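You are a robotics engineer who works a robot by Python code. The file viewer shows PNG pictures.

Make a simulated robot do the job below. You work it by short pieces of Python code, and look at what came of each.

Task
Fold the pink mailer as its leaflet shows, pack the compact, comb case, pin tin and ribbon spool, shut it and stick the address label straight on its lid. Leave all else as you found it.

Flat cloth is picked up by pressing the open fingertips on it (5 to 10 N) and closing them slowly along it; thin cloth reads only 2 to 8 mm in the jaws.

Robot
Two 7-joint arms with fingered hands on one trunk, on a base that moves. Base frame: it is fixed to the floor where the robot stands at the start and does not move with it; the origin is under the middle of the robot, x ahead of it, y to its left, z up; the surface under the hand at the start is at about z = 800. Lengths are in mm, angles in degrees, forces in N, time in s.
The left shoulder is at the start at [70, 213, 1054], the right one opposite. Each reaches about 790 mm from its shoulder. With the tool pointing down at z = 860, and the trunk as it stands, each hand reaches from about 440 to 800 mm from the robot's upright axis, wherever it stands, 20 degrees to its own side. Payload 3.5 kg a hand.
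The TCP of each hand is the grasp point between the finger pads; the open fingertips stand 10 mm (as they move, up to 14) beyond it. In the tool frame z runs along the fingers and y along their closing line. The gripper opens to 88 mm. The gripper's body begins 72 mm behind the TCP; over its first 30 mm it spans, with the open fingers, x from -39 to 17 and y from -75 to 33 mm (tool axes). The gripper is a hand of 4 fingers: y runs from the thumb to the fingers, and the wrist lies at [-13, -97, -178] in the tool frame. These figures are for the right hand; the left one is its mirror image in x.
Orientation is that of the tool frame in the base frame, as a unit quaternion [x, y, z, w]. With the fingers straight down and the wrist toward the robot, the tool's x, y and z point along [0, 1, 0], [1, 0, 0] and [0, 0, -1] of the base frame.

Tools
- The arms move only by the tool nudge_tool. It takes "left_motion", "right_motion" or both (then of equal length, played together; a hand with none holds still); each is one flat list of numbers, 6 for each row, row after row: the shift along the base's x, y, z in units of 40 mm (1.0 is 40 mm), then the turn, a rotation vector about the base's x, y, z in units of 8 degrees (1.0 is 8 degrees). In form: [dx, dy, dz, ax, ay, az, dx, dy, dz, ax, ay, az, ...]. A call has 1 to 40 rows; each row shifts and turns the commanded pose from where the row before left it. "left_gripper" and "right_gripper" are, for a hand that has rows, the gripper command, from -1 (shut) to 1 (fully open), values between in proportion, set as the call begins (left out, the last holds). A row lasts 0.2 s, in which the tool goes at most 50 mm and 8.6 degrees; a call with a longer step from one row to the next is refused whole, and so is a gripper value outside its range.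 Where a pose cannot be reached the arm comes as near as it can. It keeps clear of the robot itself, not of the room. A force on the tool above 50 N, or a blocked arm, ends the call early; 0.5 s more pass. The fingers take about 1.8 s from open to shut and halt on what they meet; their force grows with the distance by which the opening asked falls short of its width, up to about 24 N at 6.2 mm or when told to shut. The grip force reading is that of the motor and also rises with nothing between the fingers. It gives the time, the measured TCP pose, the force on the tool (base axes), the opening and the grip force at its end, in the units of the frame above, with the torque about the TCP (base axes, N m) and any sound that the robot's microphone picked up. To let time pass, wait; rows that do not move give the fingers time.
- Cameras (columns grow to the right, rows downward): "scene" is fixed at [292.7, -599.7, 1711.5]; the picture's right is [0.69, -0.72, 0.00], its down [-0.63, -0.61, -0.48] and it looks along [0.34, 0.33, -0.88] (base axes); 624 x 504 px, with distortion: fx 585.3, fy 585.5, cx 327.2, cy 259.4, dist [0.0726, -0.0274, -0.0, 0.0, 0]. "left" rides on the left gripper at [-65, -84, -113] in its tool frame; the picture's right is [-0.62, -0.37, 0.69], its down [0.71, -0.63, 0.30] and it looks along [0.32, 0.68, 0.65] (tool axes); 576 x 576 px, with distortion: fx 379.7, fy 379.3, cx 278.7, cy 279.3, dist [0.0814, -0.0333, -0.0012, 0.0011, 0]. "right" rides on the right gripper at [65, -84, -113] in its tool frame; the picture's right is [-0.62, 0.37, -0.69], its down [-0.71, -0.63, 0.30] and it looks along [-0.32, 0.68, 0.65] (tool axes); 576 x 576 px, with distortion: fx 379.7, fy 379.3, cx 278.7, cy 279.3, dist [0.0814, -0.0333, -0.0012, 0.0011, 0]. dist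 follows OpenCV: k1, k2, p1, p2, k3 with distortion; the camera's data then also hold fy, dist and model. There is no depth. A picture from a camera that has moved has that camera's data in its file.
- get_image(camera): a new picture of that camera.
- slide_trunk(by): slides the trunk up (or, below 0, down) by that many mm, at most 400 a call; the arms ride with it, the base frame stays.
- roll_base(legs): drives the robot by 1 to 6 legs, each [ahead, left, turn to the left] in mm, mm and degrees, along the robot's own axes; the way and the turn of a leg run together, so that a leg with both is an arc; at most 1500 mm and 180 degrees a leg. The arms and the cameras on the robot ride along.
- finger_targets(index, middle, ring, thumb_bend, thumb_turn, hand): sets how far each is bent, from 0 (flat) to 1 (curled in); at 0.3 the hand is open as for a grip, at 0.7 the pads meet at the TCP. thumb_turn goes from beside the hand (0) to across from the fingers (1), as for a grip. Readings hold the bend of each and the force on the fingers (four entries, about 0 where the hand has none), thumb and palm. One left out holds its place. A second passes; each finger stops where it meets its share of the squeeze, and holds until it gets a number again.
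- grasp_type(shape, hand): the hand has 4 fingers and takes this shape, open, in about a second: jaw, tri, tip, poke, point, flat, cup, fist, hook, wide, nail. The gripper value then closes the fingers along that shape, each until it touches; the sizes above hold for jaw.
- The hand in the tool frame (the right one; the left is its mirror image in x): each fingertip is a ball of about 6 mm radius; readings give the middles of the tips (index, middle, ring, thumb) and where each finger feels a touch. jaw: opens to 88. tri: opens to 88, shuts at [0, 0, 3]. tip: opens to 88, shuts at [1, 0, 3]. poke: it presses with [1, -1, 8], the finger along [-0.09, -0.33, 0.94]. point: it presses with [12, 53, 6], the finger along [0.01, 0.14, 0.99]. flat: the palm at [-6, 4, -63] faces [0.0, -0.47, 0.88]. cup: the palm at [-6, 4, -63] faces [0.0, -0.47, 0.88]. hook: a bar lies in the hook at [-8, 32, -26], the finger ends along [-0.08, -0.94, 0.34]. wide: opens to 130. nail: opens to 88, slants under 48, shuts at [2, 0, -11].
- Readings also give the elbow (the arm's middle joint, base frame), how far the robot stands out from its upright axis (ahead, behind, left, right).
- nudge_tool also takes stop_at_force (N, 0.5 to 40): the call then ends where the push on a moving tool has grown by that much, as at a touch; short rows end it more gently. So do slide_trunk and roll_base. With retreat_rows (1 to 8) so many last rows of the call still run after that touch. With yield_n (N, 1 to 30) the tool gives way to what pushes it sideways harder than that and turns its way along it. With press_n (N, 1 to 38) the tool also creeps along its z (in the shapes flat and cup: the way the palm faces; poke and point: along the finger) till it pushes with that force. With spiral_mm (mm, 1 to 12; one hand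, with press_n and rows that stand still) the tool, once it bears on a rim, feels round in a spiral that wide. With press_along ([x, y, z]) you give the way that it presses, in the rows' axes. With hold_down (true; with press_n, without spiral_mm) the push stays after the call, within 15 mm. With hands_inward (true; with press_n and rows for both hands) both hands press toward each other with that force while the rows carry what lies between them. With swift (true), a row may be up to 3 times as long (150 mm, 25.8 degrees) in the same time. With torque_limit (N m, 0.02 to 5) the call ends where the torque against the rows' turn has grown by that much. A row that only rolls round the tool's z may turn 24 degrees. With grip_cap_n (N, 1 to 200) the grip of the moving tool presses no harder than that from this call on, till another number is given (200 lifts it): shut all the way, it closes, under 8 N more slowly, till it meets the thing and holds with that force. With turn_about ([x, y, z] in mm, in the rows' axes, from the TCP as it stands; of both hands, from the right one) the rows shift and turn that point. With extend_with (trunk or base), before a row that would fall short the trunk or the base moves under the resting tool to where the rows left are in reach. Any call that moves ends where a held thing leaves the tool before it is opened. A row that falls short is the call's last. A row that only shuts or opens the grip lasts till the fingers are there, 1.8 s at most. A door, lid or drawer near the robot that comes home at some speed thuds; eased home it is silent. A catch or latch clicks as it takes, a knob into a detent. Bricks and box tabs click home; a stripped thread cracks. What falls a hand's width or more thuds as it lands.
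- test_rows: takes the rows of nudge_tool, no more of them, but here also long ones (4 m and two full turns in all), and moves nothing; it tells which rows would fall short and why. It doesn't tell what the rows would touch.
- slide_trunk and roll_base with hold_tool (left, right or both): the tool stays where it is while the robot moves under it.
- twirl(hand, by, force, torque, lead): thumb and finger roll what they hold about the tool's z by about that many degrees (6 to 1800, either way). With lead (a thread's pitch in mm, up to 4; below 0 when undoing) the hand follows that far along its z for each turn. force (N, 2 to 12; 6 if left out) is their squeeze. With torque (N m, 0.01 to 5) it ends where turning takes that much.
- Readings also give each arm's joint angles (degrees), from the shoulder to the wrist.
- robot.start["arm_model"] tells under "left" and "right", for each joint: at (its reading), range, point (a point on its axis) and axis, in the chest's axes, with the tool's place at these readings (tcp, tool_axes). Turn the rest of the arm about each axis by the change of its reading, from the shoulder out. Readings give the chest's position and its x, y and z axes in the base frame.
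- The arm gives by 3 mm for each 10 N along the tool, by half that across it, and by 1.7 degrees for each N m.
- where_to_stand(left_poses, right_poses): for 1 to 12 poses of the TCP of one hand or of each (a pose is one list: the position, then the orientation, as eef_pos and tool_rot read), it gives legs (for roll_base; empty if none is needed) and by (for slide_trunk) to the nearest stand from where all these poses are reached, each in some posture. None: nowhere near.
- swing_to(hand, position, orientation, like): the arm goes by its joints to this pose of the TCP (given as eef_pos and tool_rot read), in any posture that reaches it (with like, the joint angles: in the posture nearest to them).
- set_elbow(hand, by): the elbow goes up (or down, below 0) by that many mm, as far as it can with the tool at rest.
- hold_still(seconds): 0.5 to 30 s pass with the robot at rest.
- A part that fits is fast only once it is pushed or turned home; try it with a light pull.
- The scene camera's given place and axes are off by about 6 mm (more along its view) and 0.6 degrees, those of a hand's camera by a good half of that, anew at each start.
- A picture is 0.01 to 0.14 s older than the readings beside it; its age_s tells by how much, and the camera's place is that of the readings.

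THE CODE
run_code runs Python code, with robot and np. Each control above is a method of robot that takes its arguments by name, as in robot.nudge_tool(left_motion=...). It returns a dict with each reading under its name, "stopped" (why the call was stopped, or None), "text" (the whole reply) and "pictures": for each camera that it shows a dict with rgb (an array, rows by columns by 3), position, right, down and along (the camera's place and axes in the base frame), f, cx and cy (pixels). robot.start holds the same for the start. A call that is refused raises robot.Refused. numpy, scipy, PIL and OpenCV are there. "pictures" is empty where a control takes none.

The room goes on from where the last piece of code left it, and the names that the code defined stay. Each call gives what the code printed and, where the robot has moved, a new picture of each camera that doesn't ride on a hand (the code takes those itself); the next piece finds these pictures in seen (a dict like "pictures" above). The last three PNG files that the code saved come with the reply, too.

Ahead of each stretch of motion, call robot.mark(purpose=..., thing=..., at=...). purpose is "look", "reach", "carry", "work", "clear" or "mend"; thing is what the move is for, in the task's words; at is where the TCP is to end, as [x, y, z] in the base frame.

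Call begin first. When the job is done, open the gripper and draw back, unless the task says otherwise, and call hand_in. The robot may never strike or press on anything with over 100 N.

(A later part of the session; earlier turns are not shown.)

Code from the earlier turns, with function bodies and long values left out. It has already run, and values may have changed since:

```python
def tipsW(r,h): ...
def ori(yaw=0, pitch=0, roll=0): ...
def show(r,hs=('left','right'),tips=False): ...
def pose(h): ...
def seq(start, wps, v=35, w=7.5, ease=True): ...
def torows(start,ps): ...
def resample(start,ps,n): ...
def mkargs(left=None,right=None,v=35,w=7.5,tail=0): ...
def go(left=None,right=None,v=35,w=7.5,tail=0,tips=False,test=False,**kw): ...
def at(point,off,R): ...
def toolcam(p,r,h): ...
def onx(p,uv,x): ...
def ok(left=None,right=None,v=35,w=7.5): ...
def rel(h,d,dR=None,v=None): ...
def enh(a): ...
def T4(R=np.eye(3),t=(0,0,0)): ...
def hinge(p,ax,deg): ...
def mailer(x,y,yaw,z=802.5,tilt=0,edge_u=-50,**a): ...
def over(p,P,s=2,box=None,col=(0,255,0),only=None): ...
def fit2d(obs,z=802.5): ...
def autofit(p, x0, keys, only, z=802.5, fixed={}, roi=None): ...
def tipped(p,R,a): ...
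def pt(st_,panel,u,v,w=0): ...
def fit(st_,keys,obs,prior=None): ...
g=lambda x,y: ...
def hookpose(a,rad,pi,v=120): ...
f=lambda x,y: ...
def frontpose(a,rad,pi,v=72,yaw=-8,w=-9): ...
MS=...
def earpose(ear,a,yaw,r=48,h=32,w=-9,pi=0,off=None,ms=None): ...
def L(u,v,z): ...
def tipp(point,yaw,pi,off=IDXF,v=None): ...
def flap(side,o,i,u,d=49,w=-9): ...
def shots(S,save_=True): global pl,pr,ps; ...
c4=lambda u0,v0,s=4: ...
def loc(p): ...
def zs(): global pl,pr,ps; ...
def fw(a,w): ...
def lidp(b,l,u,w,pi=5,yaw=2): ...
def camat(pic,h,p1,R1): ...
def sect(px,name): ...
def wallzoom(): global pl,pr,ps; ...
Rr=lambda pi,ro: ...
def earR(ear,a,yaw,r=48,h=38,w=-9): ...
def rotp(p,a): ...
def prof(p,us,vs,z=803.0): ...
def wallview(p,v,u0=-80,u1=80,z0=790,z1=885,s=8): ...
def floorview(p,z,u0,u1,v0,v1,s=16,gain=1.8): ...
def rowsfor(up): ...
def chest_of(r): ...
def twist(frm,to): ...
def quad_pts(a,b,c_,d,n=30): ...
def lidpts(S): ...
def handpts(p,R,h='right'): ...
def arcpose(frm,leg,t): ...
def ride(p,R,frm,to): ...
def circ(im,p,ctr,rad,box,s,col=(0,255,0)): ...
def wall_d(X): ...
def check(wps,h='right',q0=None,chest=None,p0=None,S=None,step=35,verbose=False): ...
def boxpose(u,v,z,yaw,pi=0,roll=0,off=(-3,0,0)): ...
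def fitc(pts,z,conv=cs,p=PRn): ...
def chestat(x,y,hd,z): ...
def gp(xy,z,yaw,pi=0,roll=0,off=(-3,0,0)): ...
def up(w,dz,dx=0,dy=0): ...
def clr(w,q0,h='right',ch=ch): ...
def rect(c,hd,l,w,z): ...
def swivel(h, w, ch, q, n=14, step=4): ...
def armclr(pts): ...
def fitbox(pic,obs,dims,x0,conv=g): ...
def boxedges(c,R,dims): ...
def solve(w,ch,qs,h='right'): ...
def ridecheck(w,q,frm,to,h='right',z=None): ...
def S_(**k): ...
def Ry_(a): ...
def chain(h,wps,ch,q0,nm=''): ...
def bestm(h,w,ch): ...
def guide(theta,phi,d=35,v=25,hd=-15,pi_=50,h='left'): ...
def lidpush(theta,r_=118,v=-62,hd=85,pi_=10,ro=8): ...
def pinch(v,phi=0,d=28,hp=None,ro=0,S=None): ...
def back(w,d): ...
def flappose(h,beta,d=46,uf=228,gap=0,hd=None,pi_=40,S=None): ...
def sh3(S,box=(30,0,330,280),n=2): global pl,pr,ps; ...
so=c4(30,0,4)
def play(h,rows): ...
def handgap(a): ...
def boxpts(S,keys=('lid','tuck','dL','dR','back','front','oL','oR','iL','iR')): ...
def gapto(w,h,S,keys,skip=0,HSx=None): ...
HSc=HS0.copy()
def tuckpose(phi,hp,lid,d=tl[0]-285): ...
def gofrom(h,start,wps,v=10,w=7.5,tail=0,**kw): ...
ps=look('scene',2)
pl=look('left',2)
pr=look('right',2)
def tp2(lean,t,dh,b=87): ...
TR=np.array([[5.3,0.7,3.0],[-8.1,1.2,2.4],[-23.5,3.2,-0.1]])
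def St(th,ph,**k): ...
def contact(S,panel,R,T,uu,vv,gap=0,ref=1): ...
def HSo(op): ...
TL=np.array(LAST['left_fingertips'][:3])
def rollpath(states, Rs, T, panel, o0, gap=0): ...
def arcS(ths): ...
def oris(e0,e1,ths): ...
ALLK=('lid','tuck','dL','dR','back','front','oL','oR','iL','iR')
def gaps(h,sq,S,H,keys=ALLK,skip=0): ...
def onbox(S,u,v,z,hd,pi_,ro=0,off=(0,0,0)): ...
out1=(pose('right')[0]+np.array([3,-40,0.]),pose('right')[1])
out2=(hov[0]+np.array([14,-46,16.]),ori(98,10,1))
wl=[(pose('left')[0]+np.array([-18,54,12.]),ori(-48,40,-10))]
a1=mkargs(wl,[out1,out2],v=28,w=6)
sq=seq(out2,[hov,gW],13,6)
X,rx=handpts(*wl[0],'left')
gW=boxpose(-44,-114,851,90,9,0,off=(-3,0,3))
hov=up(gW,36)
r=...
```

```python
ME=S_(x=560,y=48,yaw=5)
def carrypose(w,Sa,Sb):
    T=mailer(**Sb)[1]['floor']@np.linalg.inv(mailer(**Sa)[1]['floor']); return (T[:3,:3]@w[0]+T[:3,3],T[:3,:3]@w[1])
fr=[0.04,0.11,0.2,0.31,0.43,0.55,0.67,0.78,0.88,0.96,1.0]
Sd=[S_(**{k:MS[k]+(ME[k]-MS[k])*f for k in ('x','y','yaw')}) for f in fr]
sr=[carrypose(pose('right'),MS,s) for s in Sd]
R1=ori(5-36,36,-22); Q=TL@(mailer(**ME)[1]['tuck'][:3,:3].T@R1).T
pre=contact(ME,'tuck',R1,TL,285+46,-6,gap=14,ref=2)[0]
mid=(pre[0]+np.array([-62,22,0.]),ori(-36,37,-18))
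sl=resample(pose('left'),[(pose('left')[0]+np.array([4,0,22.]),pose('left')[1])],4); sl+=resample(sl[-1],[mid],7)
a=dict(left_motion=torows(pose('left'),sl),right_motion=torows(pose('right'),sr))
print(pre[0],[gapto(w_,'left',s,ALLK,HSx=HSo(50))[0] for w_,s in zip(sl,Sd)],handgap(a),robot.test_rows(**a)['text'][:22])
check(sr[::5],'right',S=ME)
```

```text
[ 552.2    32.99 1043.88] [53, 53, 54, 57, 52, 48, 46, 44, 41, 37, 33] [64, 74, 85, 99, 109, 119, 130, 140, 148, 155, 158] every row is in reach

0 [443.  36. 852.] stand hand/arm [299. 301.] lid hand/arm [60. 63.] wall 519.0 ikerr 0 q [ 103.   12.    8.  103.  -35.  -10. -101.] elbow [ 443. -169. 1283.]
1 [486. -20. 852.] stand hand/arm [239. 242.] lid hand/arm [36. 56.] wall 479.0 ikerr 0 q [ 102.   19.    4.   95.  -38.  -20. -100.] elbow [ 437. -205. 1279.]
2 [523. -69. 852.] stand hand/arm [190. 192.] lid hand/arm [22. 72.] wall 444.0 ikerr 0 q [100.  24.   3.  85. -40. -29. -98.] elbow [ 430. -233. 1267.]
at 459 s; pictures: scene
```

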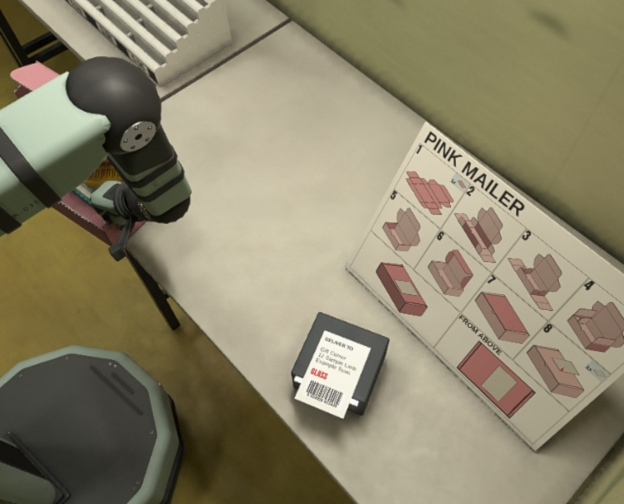

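```python
mid=(pre[0]+np.array([-72,24,0.]),ori(-36,37,-18))
sl=sl[:4]+resample(sl[3],[mid],7)
a=dict(left_motion=torows(pose('left'),sl),right_motion=torows(pose('right'),sr))
robot.mark(purpose='mend',thing='pink mailer: slide it back onto the table',at=[float(x) for x in sr[-1][0]])
r=robot.nudge_tool(**a); show(r,tips=True)
sh3(ME,box=(30,0,330,280))
```

```text
t 462.2 stopped: None
left [ 480.7   56.6 1044.9] yaw/pitch/roll [-36.2  37.  -17.9] F [0.2, 0.5, -0.4] M [0.0, 0.02, -0.01] w 49.5 ff [0.0, 0.1, 0.0, 0.0, 0.0, 0.0] q [  64.   43.   83.  135.  -16.   47. -101.]
   bend [0.47, 0.47, 0.47, 0.47, 1.0] tips [[-5.0, 31.3, 3.6], [9.7, 31.2, 3.2], [22.8, 31.3, 1.4], [-0.4, -31.7, 1.9]] 
   W [[502.7, 40.7, 1061.6], [510.8, 52.2, 1057.3], [517.6, 63.2, 1054.7], [457.2, 65.5, 1025.4]]
right [523.9 -68.5 853.1] yaw/pitch/roll [95.4  8.8  0. ] F [0.3, -0.3, -0.8] M [-0.01, 0.02, 0.06] w 5.4 ff [7.2, 3.9, 2.9, 0.0, 14.0, 0.1] q [101.  24.   2.  86. -40. -28. -98.]
   bend [0.7, 0.68, 0.68, 0.66, 1.0] tips [[5.3, 7.1, 2.8], [-9.9, 7.1, 4.5], [-22.8, 8.1, 0.8], [0.0, -10.3, 2.8]] 
   W [[517.9, -61.6, 851.4], [533.0, -59.9, 849.7], [545.8, -58.3, 853.5], [524.8, -78.2, 848.7]]
   right_touch : [[5.8, 3.4, 1.7], [-10.2, 3.6, 2.6], [-22.5, 4.0, 0.1], [-0.4, -5.9, 2.6]]
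   left joints allow a turn about the tool's z of : [170.0, -20.0]
   right joints allow a turn about the tool's z of : [150.0, -120.0]
   stops so far : 1, the hardest at 51 N
at 462 s; pictures: scene, a.png, b.png, c.png
```

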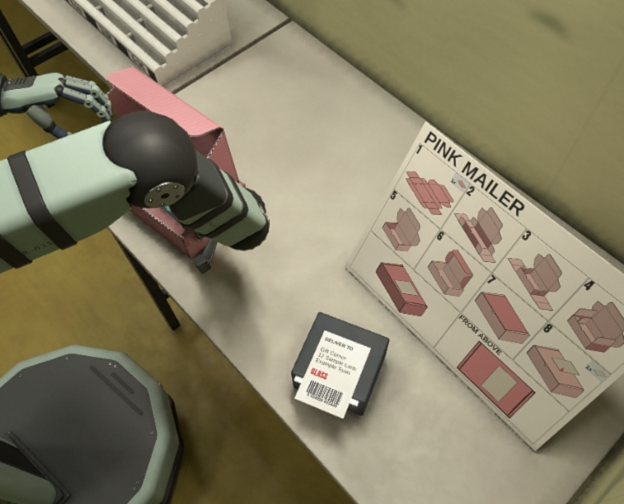

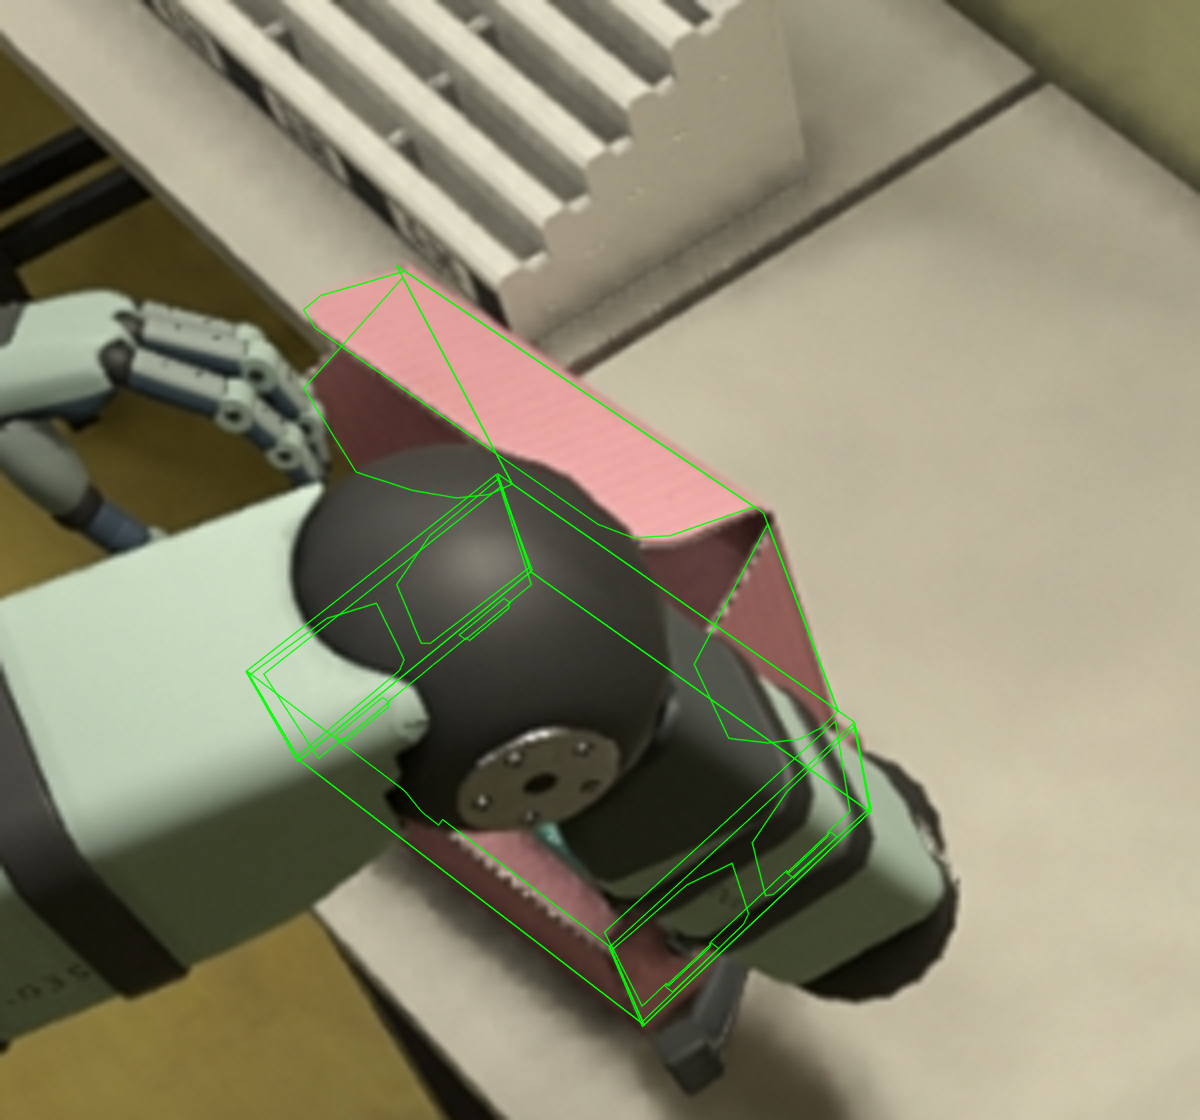

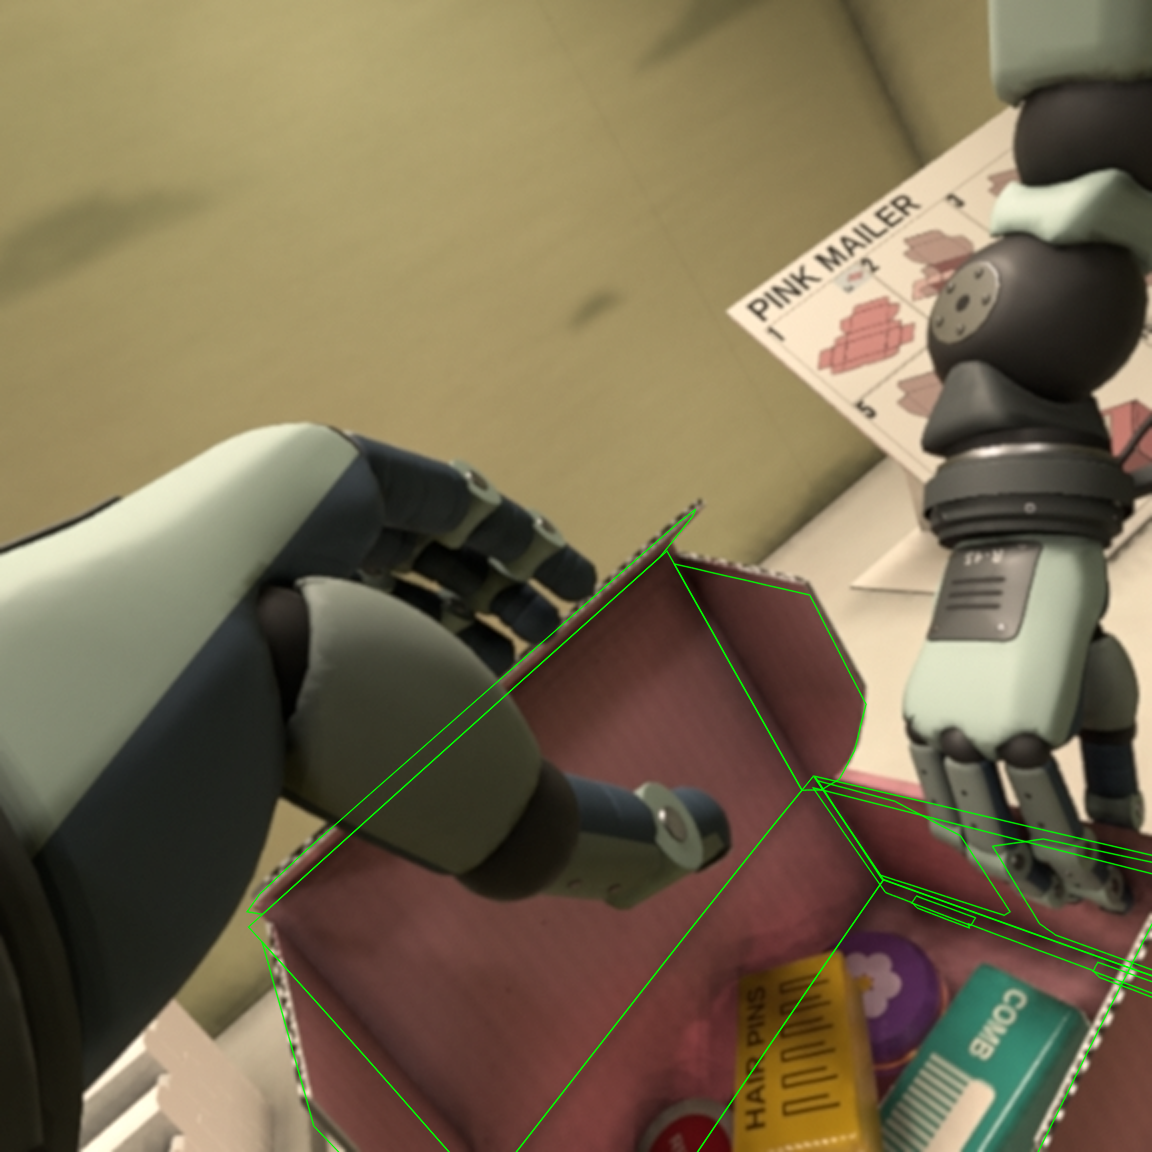

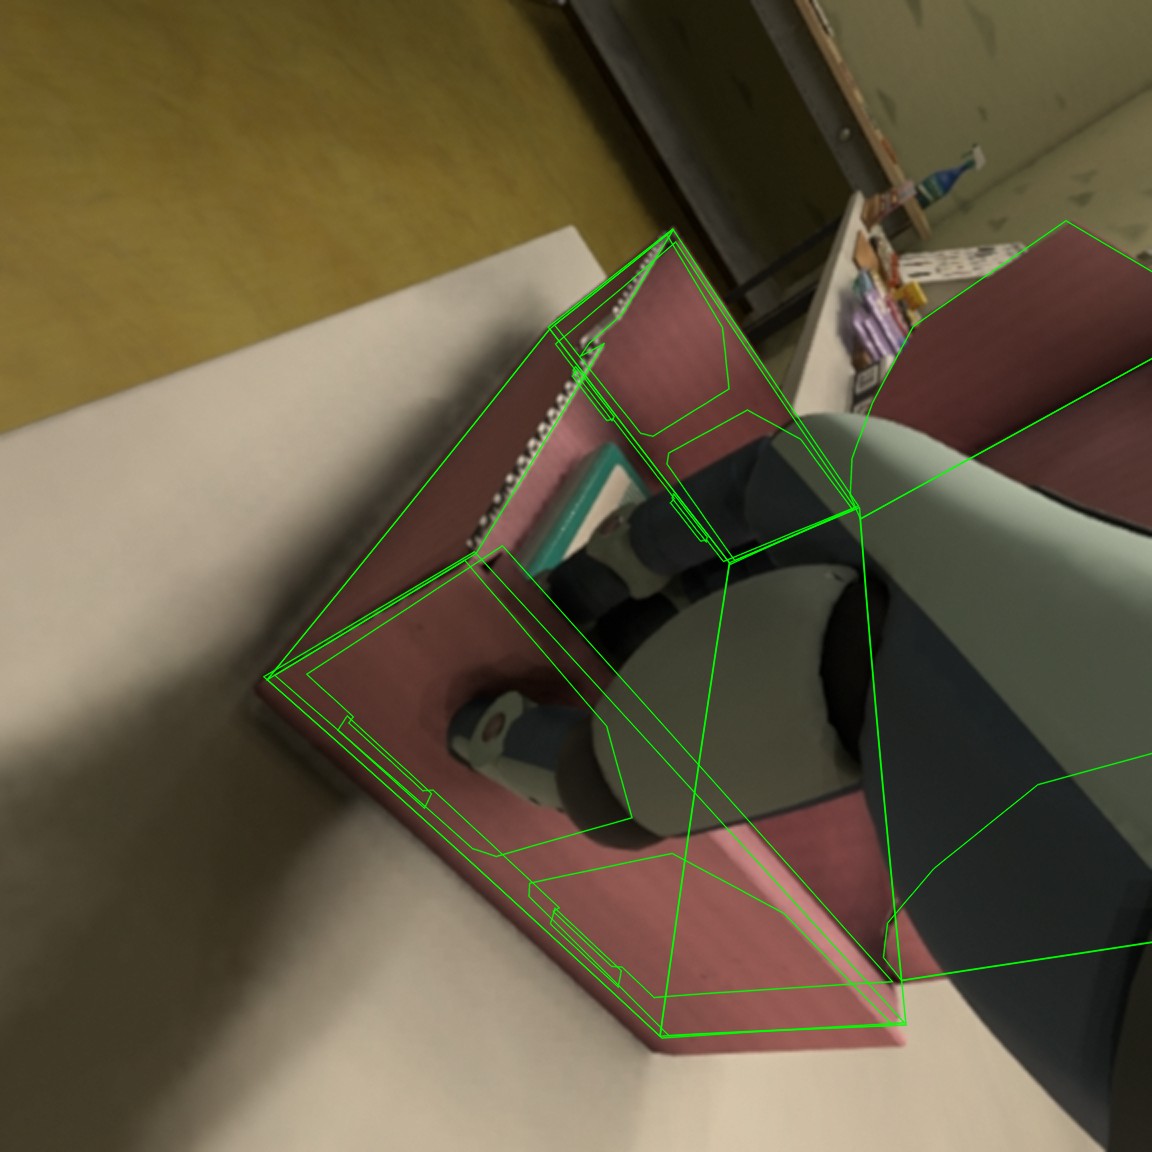

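```python
obs=[('floor',(76,-118,-3),pr,g(660,1052)),('floor',(76,-118,67),pr,g(905,1043)),('floor',(-76,-118,-3),pr,g(255,688)),('front',(-142,114),pr,g(672,230)),('dL',(258,163),pr,g(1066,221)),
('lid',(285,-104),pl,g(672,550)),('dR',(258,-163),pl,g(807,583)),('lid',(285,104),pl,g(255,915)),('tuck',(346,-78),pl,g(688,512)),
('lid',(285,-104),ps,so(771,513)),('lid',(285,104),ps,so(404,264)),('floor',(-76,-118,-3),ps,so(643,1026)),('tuck',(341,91),ps,so(306,312))]
S4=fit(ME,['x','y','yaw','b','lid','t'],obs)
MS.update(x=S4['x'],y=S4['y'],yaw=S4['yaw'],b=88.5); MS['lid']=S4['b']+S4['lid']-88.5; MS['t']=S4['t']; th0=MS['b']+MS['lid']-90; print(th0)
RRc=ori(MS['yaw']+84,13,8)
bh=contact(MS,'lid',RRc,TR,142+70,-50,gap=16,ref=0)[0]
p,R=pose('right'); u1=(p+np.array([0,0,37.]),R)
wr=[boxpose(-28,-158,902,88,10,2),boxpose(70,-168,925,85,12,6),boxpose(108,-140,936,84,13,8),boxpose(106,-90,941,84,13,8),bh]
R1=ori(MS['yaw']-36,36,-22); pre=contact(MS,'tuck',R1,TL,285+46,-6,gap=6,ref=2)[0]
wl=[up(pre,8,-30,10),pre]
sq=seq(u1,wr,32,6); print(bh[0],loc(bh[0]),gaps('right',sq,MS,HSo(12)))
print(gaps('left',seq(pose('left'),wl,10),MS,HSo(50)))
print(ok(wl,[u1]+wr)); check([u1]+wr,'right')
```

```text
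{'x': 561.3, 'y': 47.3, 'yaw': 4.5, 'tilt': 0, 'b': 92.6, 'lid': 1.7, 'f': 89.5, 'feL': 90, 'beL': 90, 'oL': 90, 'iL': 180, 'beR': 90, 'feR': 90, 'oR': 90, 'iR': 180, 'dL': 80, 'dR': 82, 't': 63.7} res [3.2 1.6 2.6 2.1 2.1 1.8 2.5 1.9 4.8 2.6 1.6 4.6 1. ]
4.299999999999997
[665.99   3.44 944.16] [[100.9 -51.9 141.7]] [(15, 6), (24, 5), (21, 5), (22, 4), (29, 4), (35, 4), (26, 4), (31, 0), (23, 0), (22, 0), (17, 8), (16, 8)]
[(39, 2), (31, 2), (24, 2), (17, 2), (11, 2), (7, 2), (6, 2), (7, 2), (7, 2)]
True
0 [524. -68. 890.] stand hand/arm [198. 201.] lid hand/arm [19. 95.] wall 443.0 ikerr 0 q [108.  24.   1.  90. -40. -29. -96.] elbow [ 424. -234. 1301.]
1 [ 543. -113.  902.] stand hand/arm [180. 182.] lid hand/arm [ 10. 125.] wall 423.0 ikerr 0 q [107.  30.   1.  83. -42. -38. -92.] elbow [ 413. -264. 1294.]
2 [ 641. -115.  925.] stand hand/arm [101. 103.] lid hand/arm [ -2. 152.] wall 321.0 ikerr 0 q [ 88.  31.  29.  43. -39. -65. -75.] elbow [ 419. -255. 1211.]
3 [677. -84. 936.] stand hand/arm [87. 90.] lid hand/arm [  8. 137.] wall 283.0 ikerr 0 q [ 78.  21.  47.  19. -23. -80. -80.] elbow [ 428. -201. 1168.]
4 [671. -34. 941.] stand hand/arm [106. 108.] lid hand/arm [ 26. 109.] wall 287.0 ikerr 0 q [ 83.  20.  38.  30. -34. -69. -69.] elbow [ 434. -198. 1189.]
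5 [666.   3. 944.] stand hand/arm [142. 145.] lid hand/arm [16. 84.] wall 294.0 ikerr 0 q [ 86.  17.  33.  35. -36. -62. -65.] elbow [ 439. -186. 1203.]
at 462 s; pictures: scene
```

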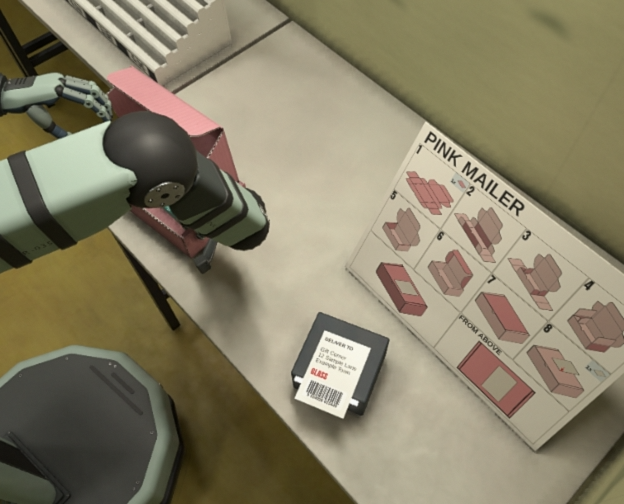

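```python
S4=fit(S_(b=89),['x','y','yaw','lid','t'],obs); MS.update({k:S4[k] for k in ('x','y','yaw','b','lid','t')}); th0=MS['b']+MS['lid']-90
R1=ori(MS['yaw']-36,36,-22); pre=contact(MS,'tuck',R1,TL,285+46,-6,gap=6,ref=2)[0]
wait=boxpose(40,-165,932,84,13,8)
p,R=pose('right')
sr=[(p,R)]*2+resample((p,R),[(p+np.array([0,0,37.]),R)],3); sr+=seq(sr[-1],[boxpose(-30,-160,903,88,10,2),wait],26,6)
sl=[pose('left')]*2+resample(pose('left'),seq(pose('left'),[up(pre,9,-30,10),pre],10),len(sr)-2)
a=dict(left_motion=torows(pose('left'),sl),right_motion=torows(pose('right'),sr))
gr=gaps('right',sr[5:],MS,HSo(28)); gl=gaps('left',sl,MS,HSo(50)); print(th0,gr,gl,handgap(a)); t=robot.test_rows(**a)['text'][:22]; print(t)
assert min(x[0] for x in gr)>=10 and min(x[0] for x in gl)>=4 and 'every' in t
robot.mark(purpose='reach',thing="mailer's lid and tuck, to shut it",at=[float(x) for x in pre[0]])
r=robot.nudge_tool(**a,right_gripper=-0.36); show(r,tips=True)
sh3(MS)
```

```text
{'x': 560.7, 'y': 47.1, 'yaw': 4.7, 'tilt': 0, 'b': 89, 'lid': 6.6, 'f': 89.5, 'feL': 90, 'beL': 90, 'oL': 90, 'iL': 180, 'beR': 90, 'feR': 90, 'oR': 90, 'iR': 180, 'dL': 80, 'dR': 82, 't': 62.2} res [3.3 1.5 3.  1.3 1.4 1.8 3.6 1.9 4.9 2.1 1.5 5.  1. ]
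5.599999999999994 [(14, 6), (22, 5), (19, 5), (20, 4), (25, 4)] [(43, 2), (43, 2), (35, 2), (27, 2), (20, 2), (14, 2), (9, 2), (6, 2), (7, 2), (7, 2)] [160, 160, 148, 135, 121, 131, 142, 138, 127, 118]
every row is in reach

t 465.8 stopped: None
left [ 548.3   31.8 1036.6] yaw/pitch/roll [-31.4  36.3 -21.9] F [-0.3, 0.5, -0.5] M [0.03, 0.03, 0.05] w 49.5 ff [0.0, 0.1, 0.0, 0.0, 0.1, 0.0] q [ 67.  35.  86. 120.  -8.  44. -88.]
   bend [0.47, 0.47, 0.47, 0.47, 1.0] tips [[-5.0, 31.3, 3.6], [9.7, 31.2, 3.2], [22.8, 31.3, 1.4], [-0.4, -31.7, 1.9]] 
   W [[572.3, 18.5, 1053.0], [579.2, 30.4, 1047.7], [585.0, 41.8, 1044.2], [523.3, 37.8, 1017.9]]
right [ 609.9 -114.9  932. ] yaw/pitch/roll [88.4 13.1  8.1] F [0.3, -0.3, 0.2] M [-0.02, 0.01, -0.01] w 28.4 ff [0.0, 0.0, 0.1, 0.0, 0.1, 0.1] q [ 98.  34.  19.  60. -40. -56. -77.]
   bend [0.58, 0.57, 0.57, 0.56, 1.0] tips [[5.4, 20.3, 3.3], [-9.4, 19.8, 3.9], [-23.2, 19.7, -0.8], [-0.4, -20.2, 2.2]] 
   W [[605.3, -94.2, 934.1], [619.9, -95.0, 931.4], [634.1, -96.6, 933.9], [608.8, -134.0, 925.3]]
   left joints allow a turn about the tool's z of : [180.0, -90.0]
   right joints allow a turn about the tool's z of : [240.0, -50.0]
   stops so far : 1, the hardest at 51 N
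at 466 s; pictures: scene, a.png, b.png, c.png
```

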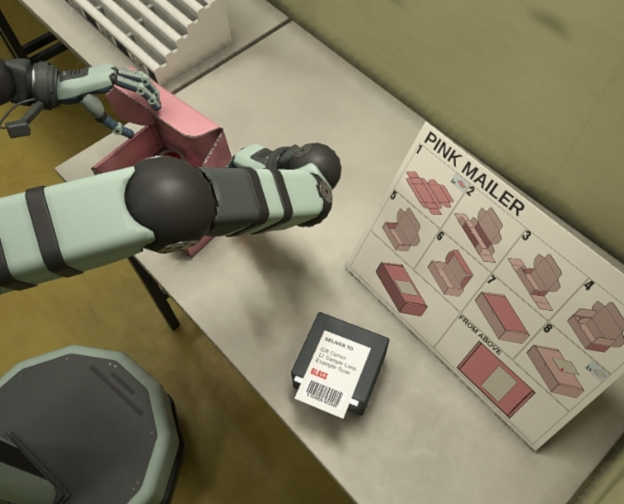

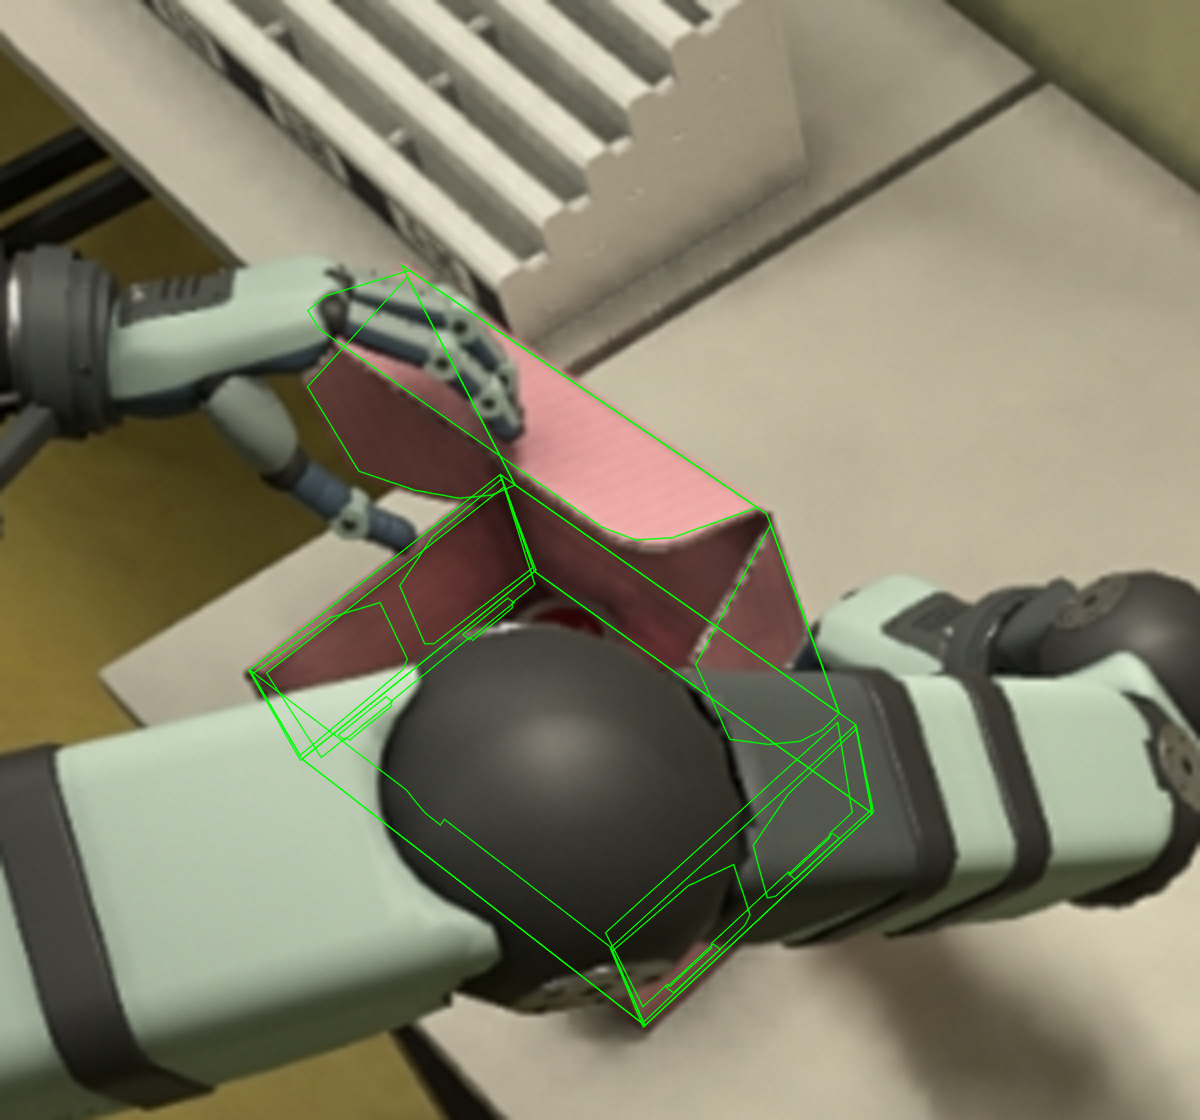

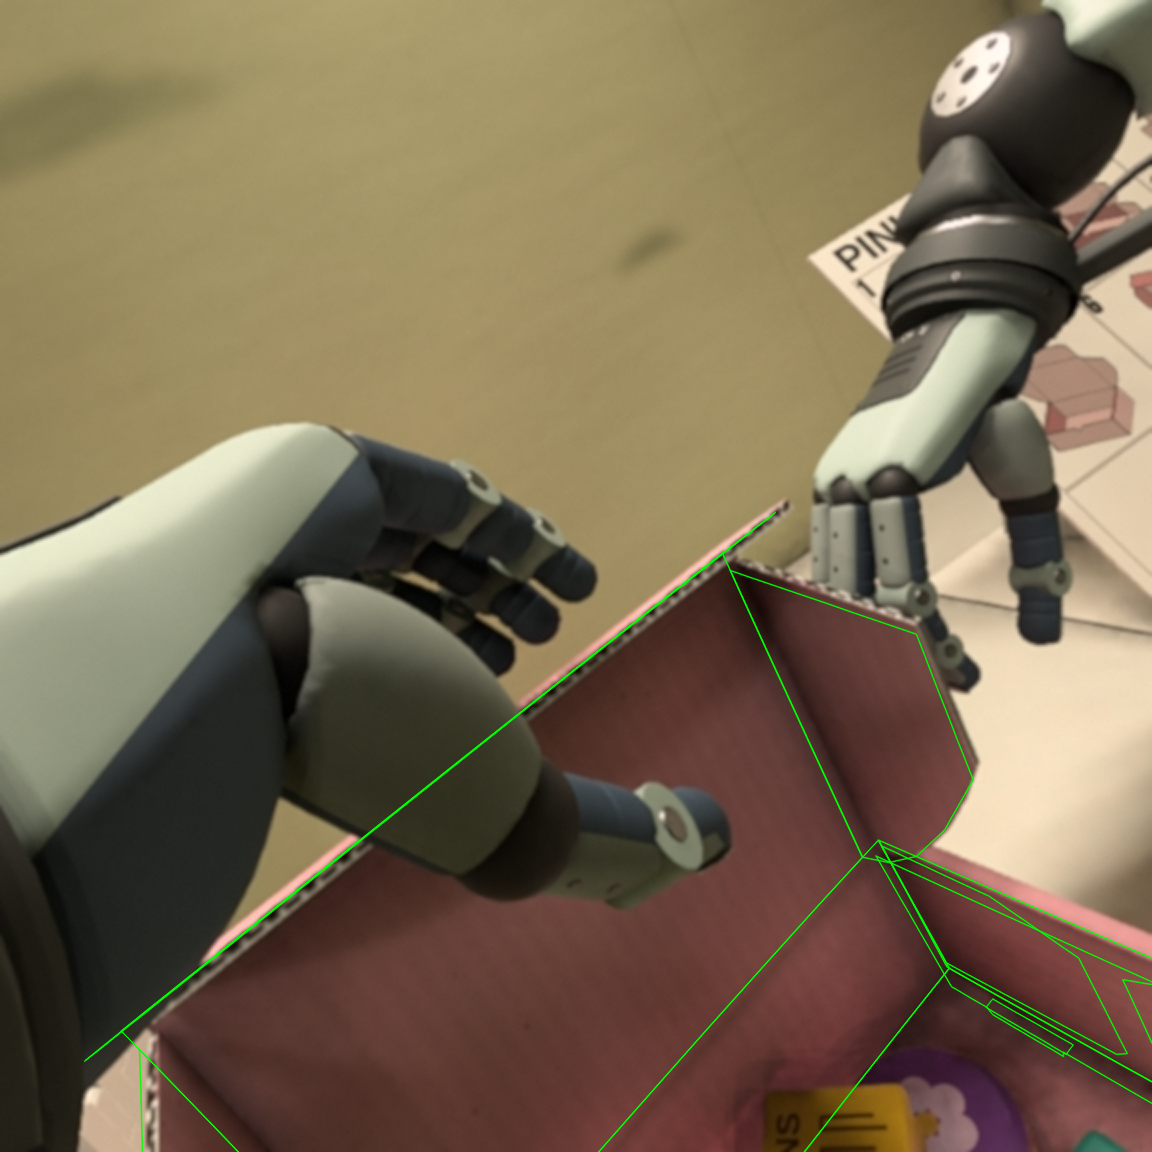

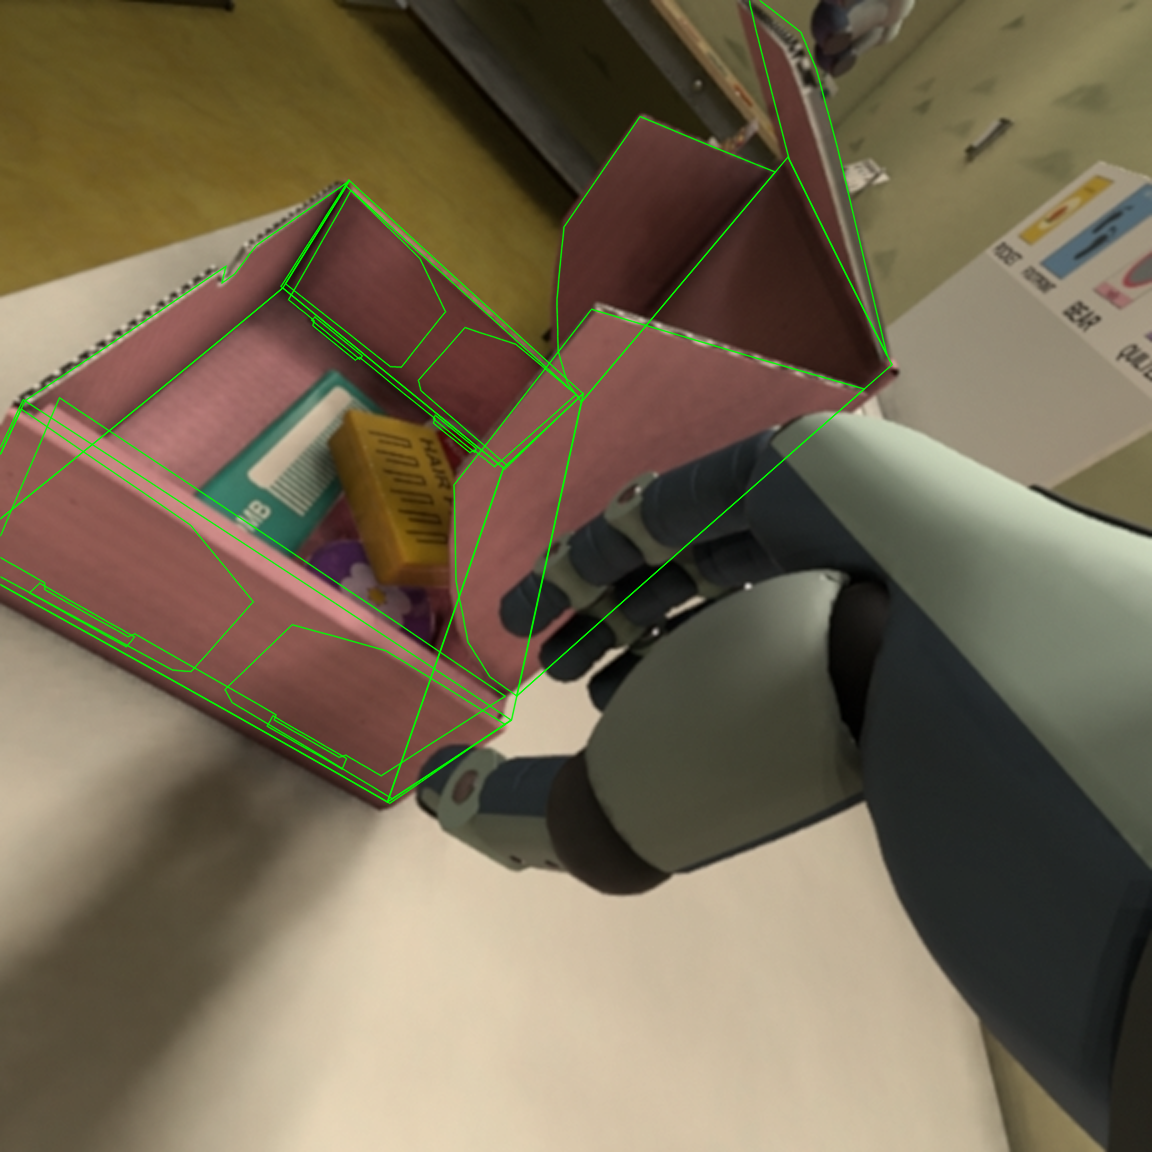

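```python
MS['t']=63.5
ARC=np.array([(5.6,63.5),(15,67),(25,72),(35,77),(46,81)],float)
ths=np.r_[5.6,8,11.5,15.5,20,24.5,29,33.5,38,42.5,46]
def oris(e0,e1,ths): return [ori(*(np.array(e0)+(np.array(e1)-e0)*np.clip((th-5.6)/40.4,0,1)+[MS['yaw'],0,0])) for th in ths]
Rs=oris((-36,36,-22),(-41,41,-10),ths); SS=arcS(ths); M=mailer(**SS[0])[1]['tuck']; Q=TL@(M[:3,:3].T@Rs[0]).T
W,inf=rollpath(SS,Rs,TL,'tuck',(285+46-Q[2,0],-6-Q[2,1]))
Wl=[(w_[0]+mailer(**s)[1]['tuck'][:3,2]*min(1.5,0.3*i),w_[1]) for i,(w_,s) in enumerate(zip(W,SS))]
print([(k,(q[k]-[285,0,0]).round().tolist()) for k,q in inf])
a=dict(left_motion=torows(pose('left'),Wl),right_motion=[0.0]*6*len(Wl))
gr=[gapto(pose('right'),'right',s,ALLK,HSx=HSo(28))[0] for s in SS]; t=robot.test_rows(**a)['text'][:22]; print(gr,handgap(a),t,Wl[0][0]-pose('left')[0])
assert min(gr)>=12 and 'every' in t
robot.mark(purpose='work',thing="mailer's lid: swing it shut",at=[float(x) for x in Wl[-1][0]])
r=robot.nudge_tool(**a,right_gripper=-1); show(r,tips=True)
sh3(SS[-1])
```

```text
[(2, [46.0, -6.0, -9.0]), (2, [46.0, -6.0, -9.0]), (2, [45.0, -6.0, -9.0]), (2, [45.0, -6.0, -9.0]), (2, [44.0, -6.0, -9.0]), (2, [44.0, -6.0, -9.0]), (2, [43.0, -6.0, -9.0]), (2, [43.0, -6.0, -9.0]), (2, [42.0, -7.0, -9.0]), (2, [42.0, -7.0, -9.0]), (2, [41.0, -7.0, -9.0])]
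[26, 27, 27, 28, 30, 31, 32, 34, 35, 36, 38] [115, 114, 113, 112, 112, 113, 115, 118, 119, 121, 122] every row is in reach
 [-1.62 -0.17 -7.02]
t 469.3 stopped: None
left [462.6  28.8 935.4] yaw/pitch/roll [-36.2  40.7 -10.1] F [0.1, 0.2, 0.0] M [-0.01, 0.02, 0.02] w 49.7 ff [0.0, 0.0, 0.0, 0.1, 0.1, 0.0] q [  46.   31.   71.  119.  -50.   34. -137.]
   bend [0.47, 0.47, 0.47, 0.47, 1.0] tips [[-5.0, 31.3, 3.6], [8.9, 30.6, 3.0], [22.8, 31.3, 1.4], [-0.4, -31.7, 1.9]] 
   W [[482.6, 11.9, 953.7], [489.9, 23.5, 951.2], [497.8, 35.1, 950.4], [441.7, 38.8, 913.7]]
right [ 610.  -114.6  931.8] yaw/pitch/roll [88.5 13.1  8. ] F [-0.5, -0.5, 0.1] M [0.01, 0.0, -0.03] w 0.1 ff [0.0, 0.0, 0.0, 0.0, 0.1, 0.0] q [ 98.  34.  19.  60. -40. -56. -77.]
   bend [0.71, 0.72, 0.71, 0.72, 1.0] tips [[2.9, 2.0, 2.8], [-9.2, 0.9, 3.0], [-23.7, 3.1, 1.0], [-1.5, -3.1, 1.5]] 
   W [[606.9, -111.9, 930.0], [618.8, -113.3, 927.8], [633.5, -112.0, 928.2], [611.1, -117.3, 929.4]]
   left joints allow a turn about the tool's z of : [160.0, -60.0]
   right joints allow a turn about the tool's z of : [240.0, -50.0]
   stops so far : 1, the hardest at 51 N
at 469 s; pictures: scene, a.png, b.png, c.png
```

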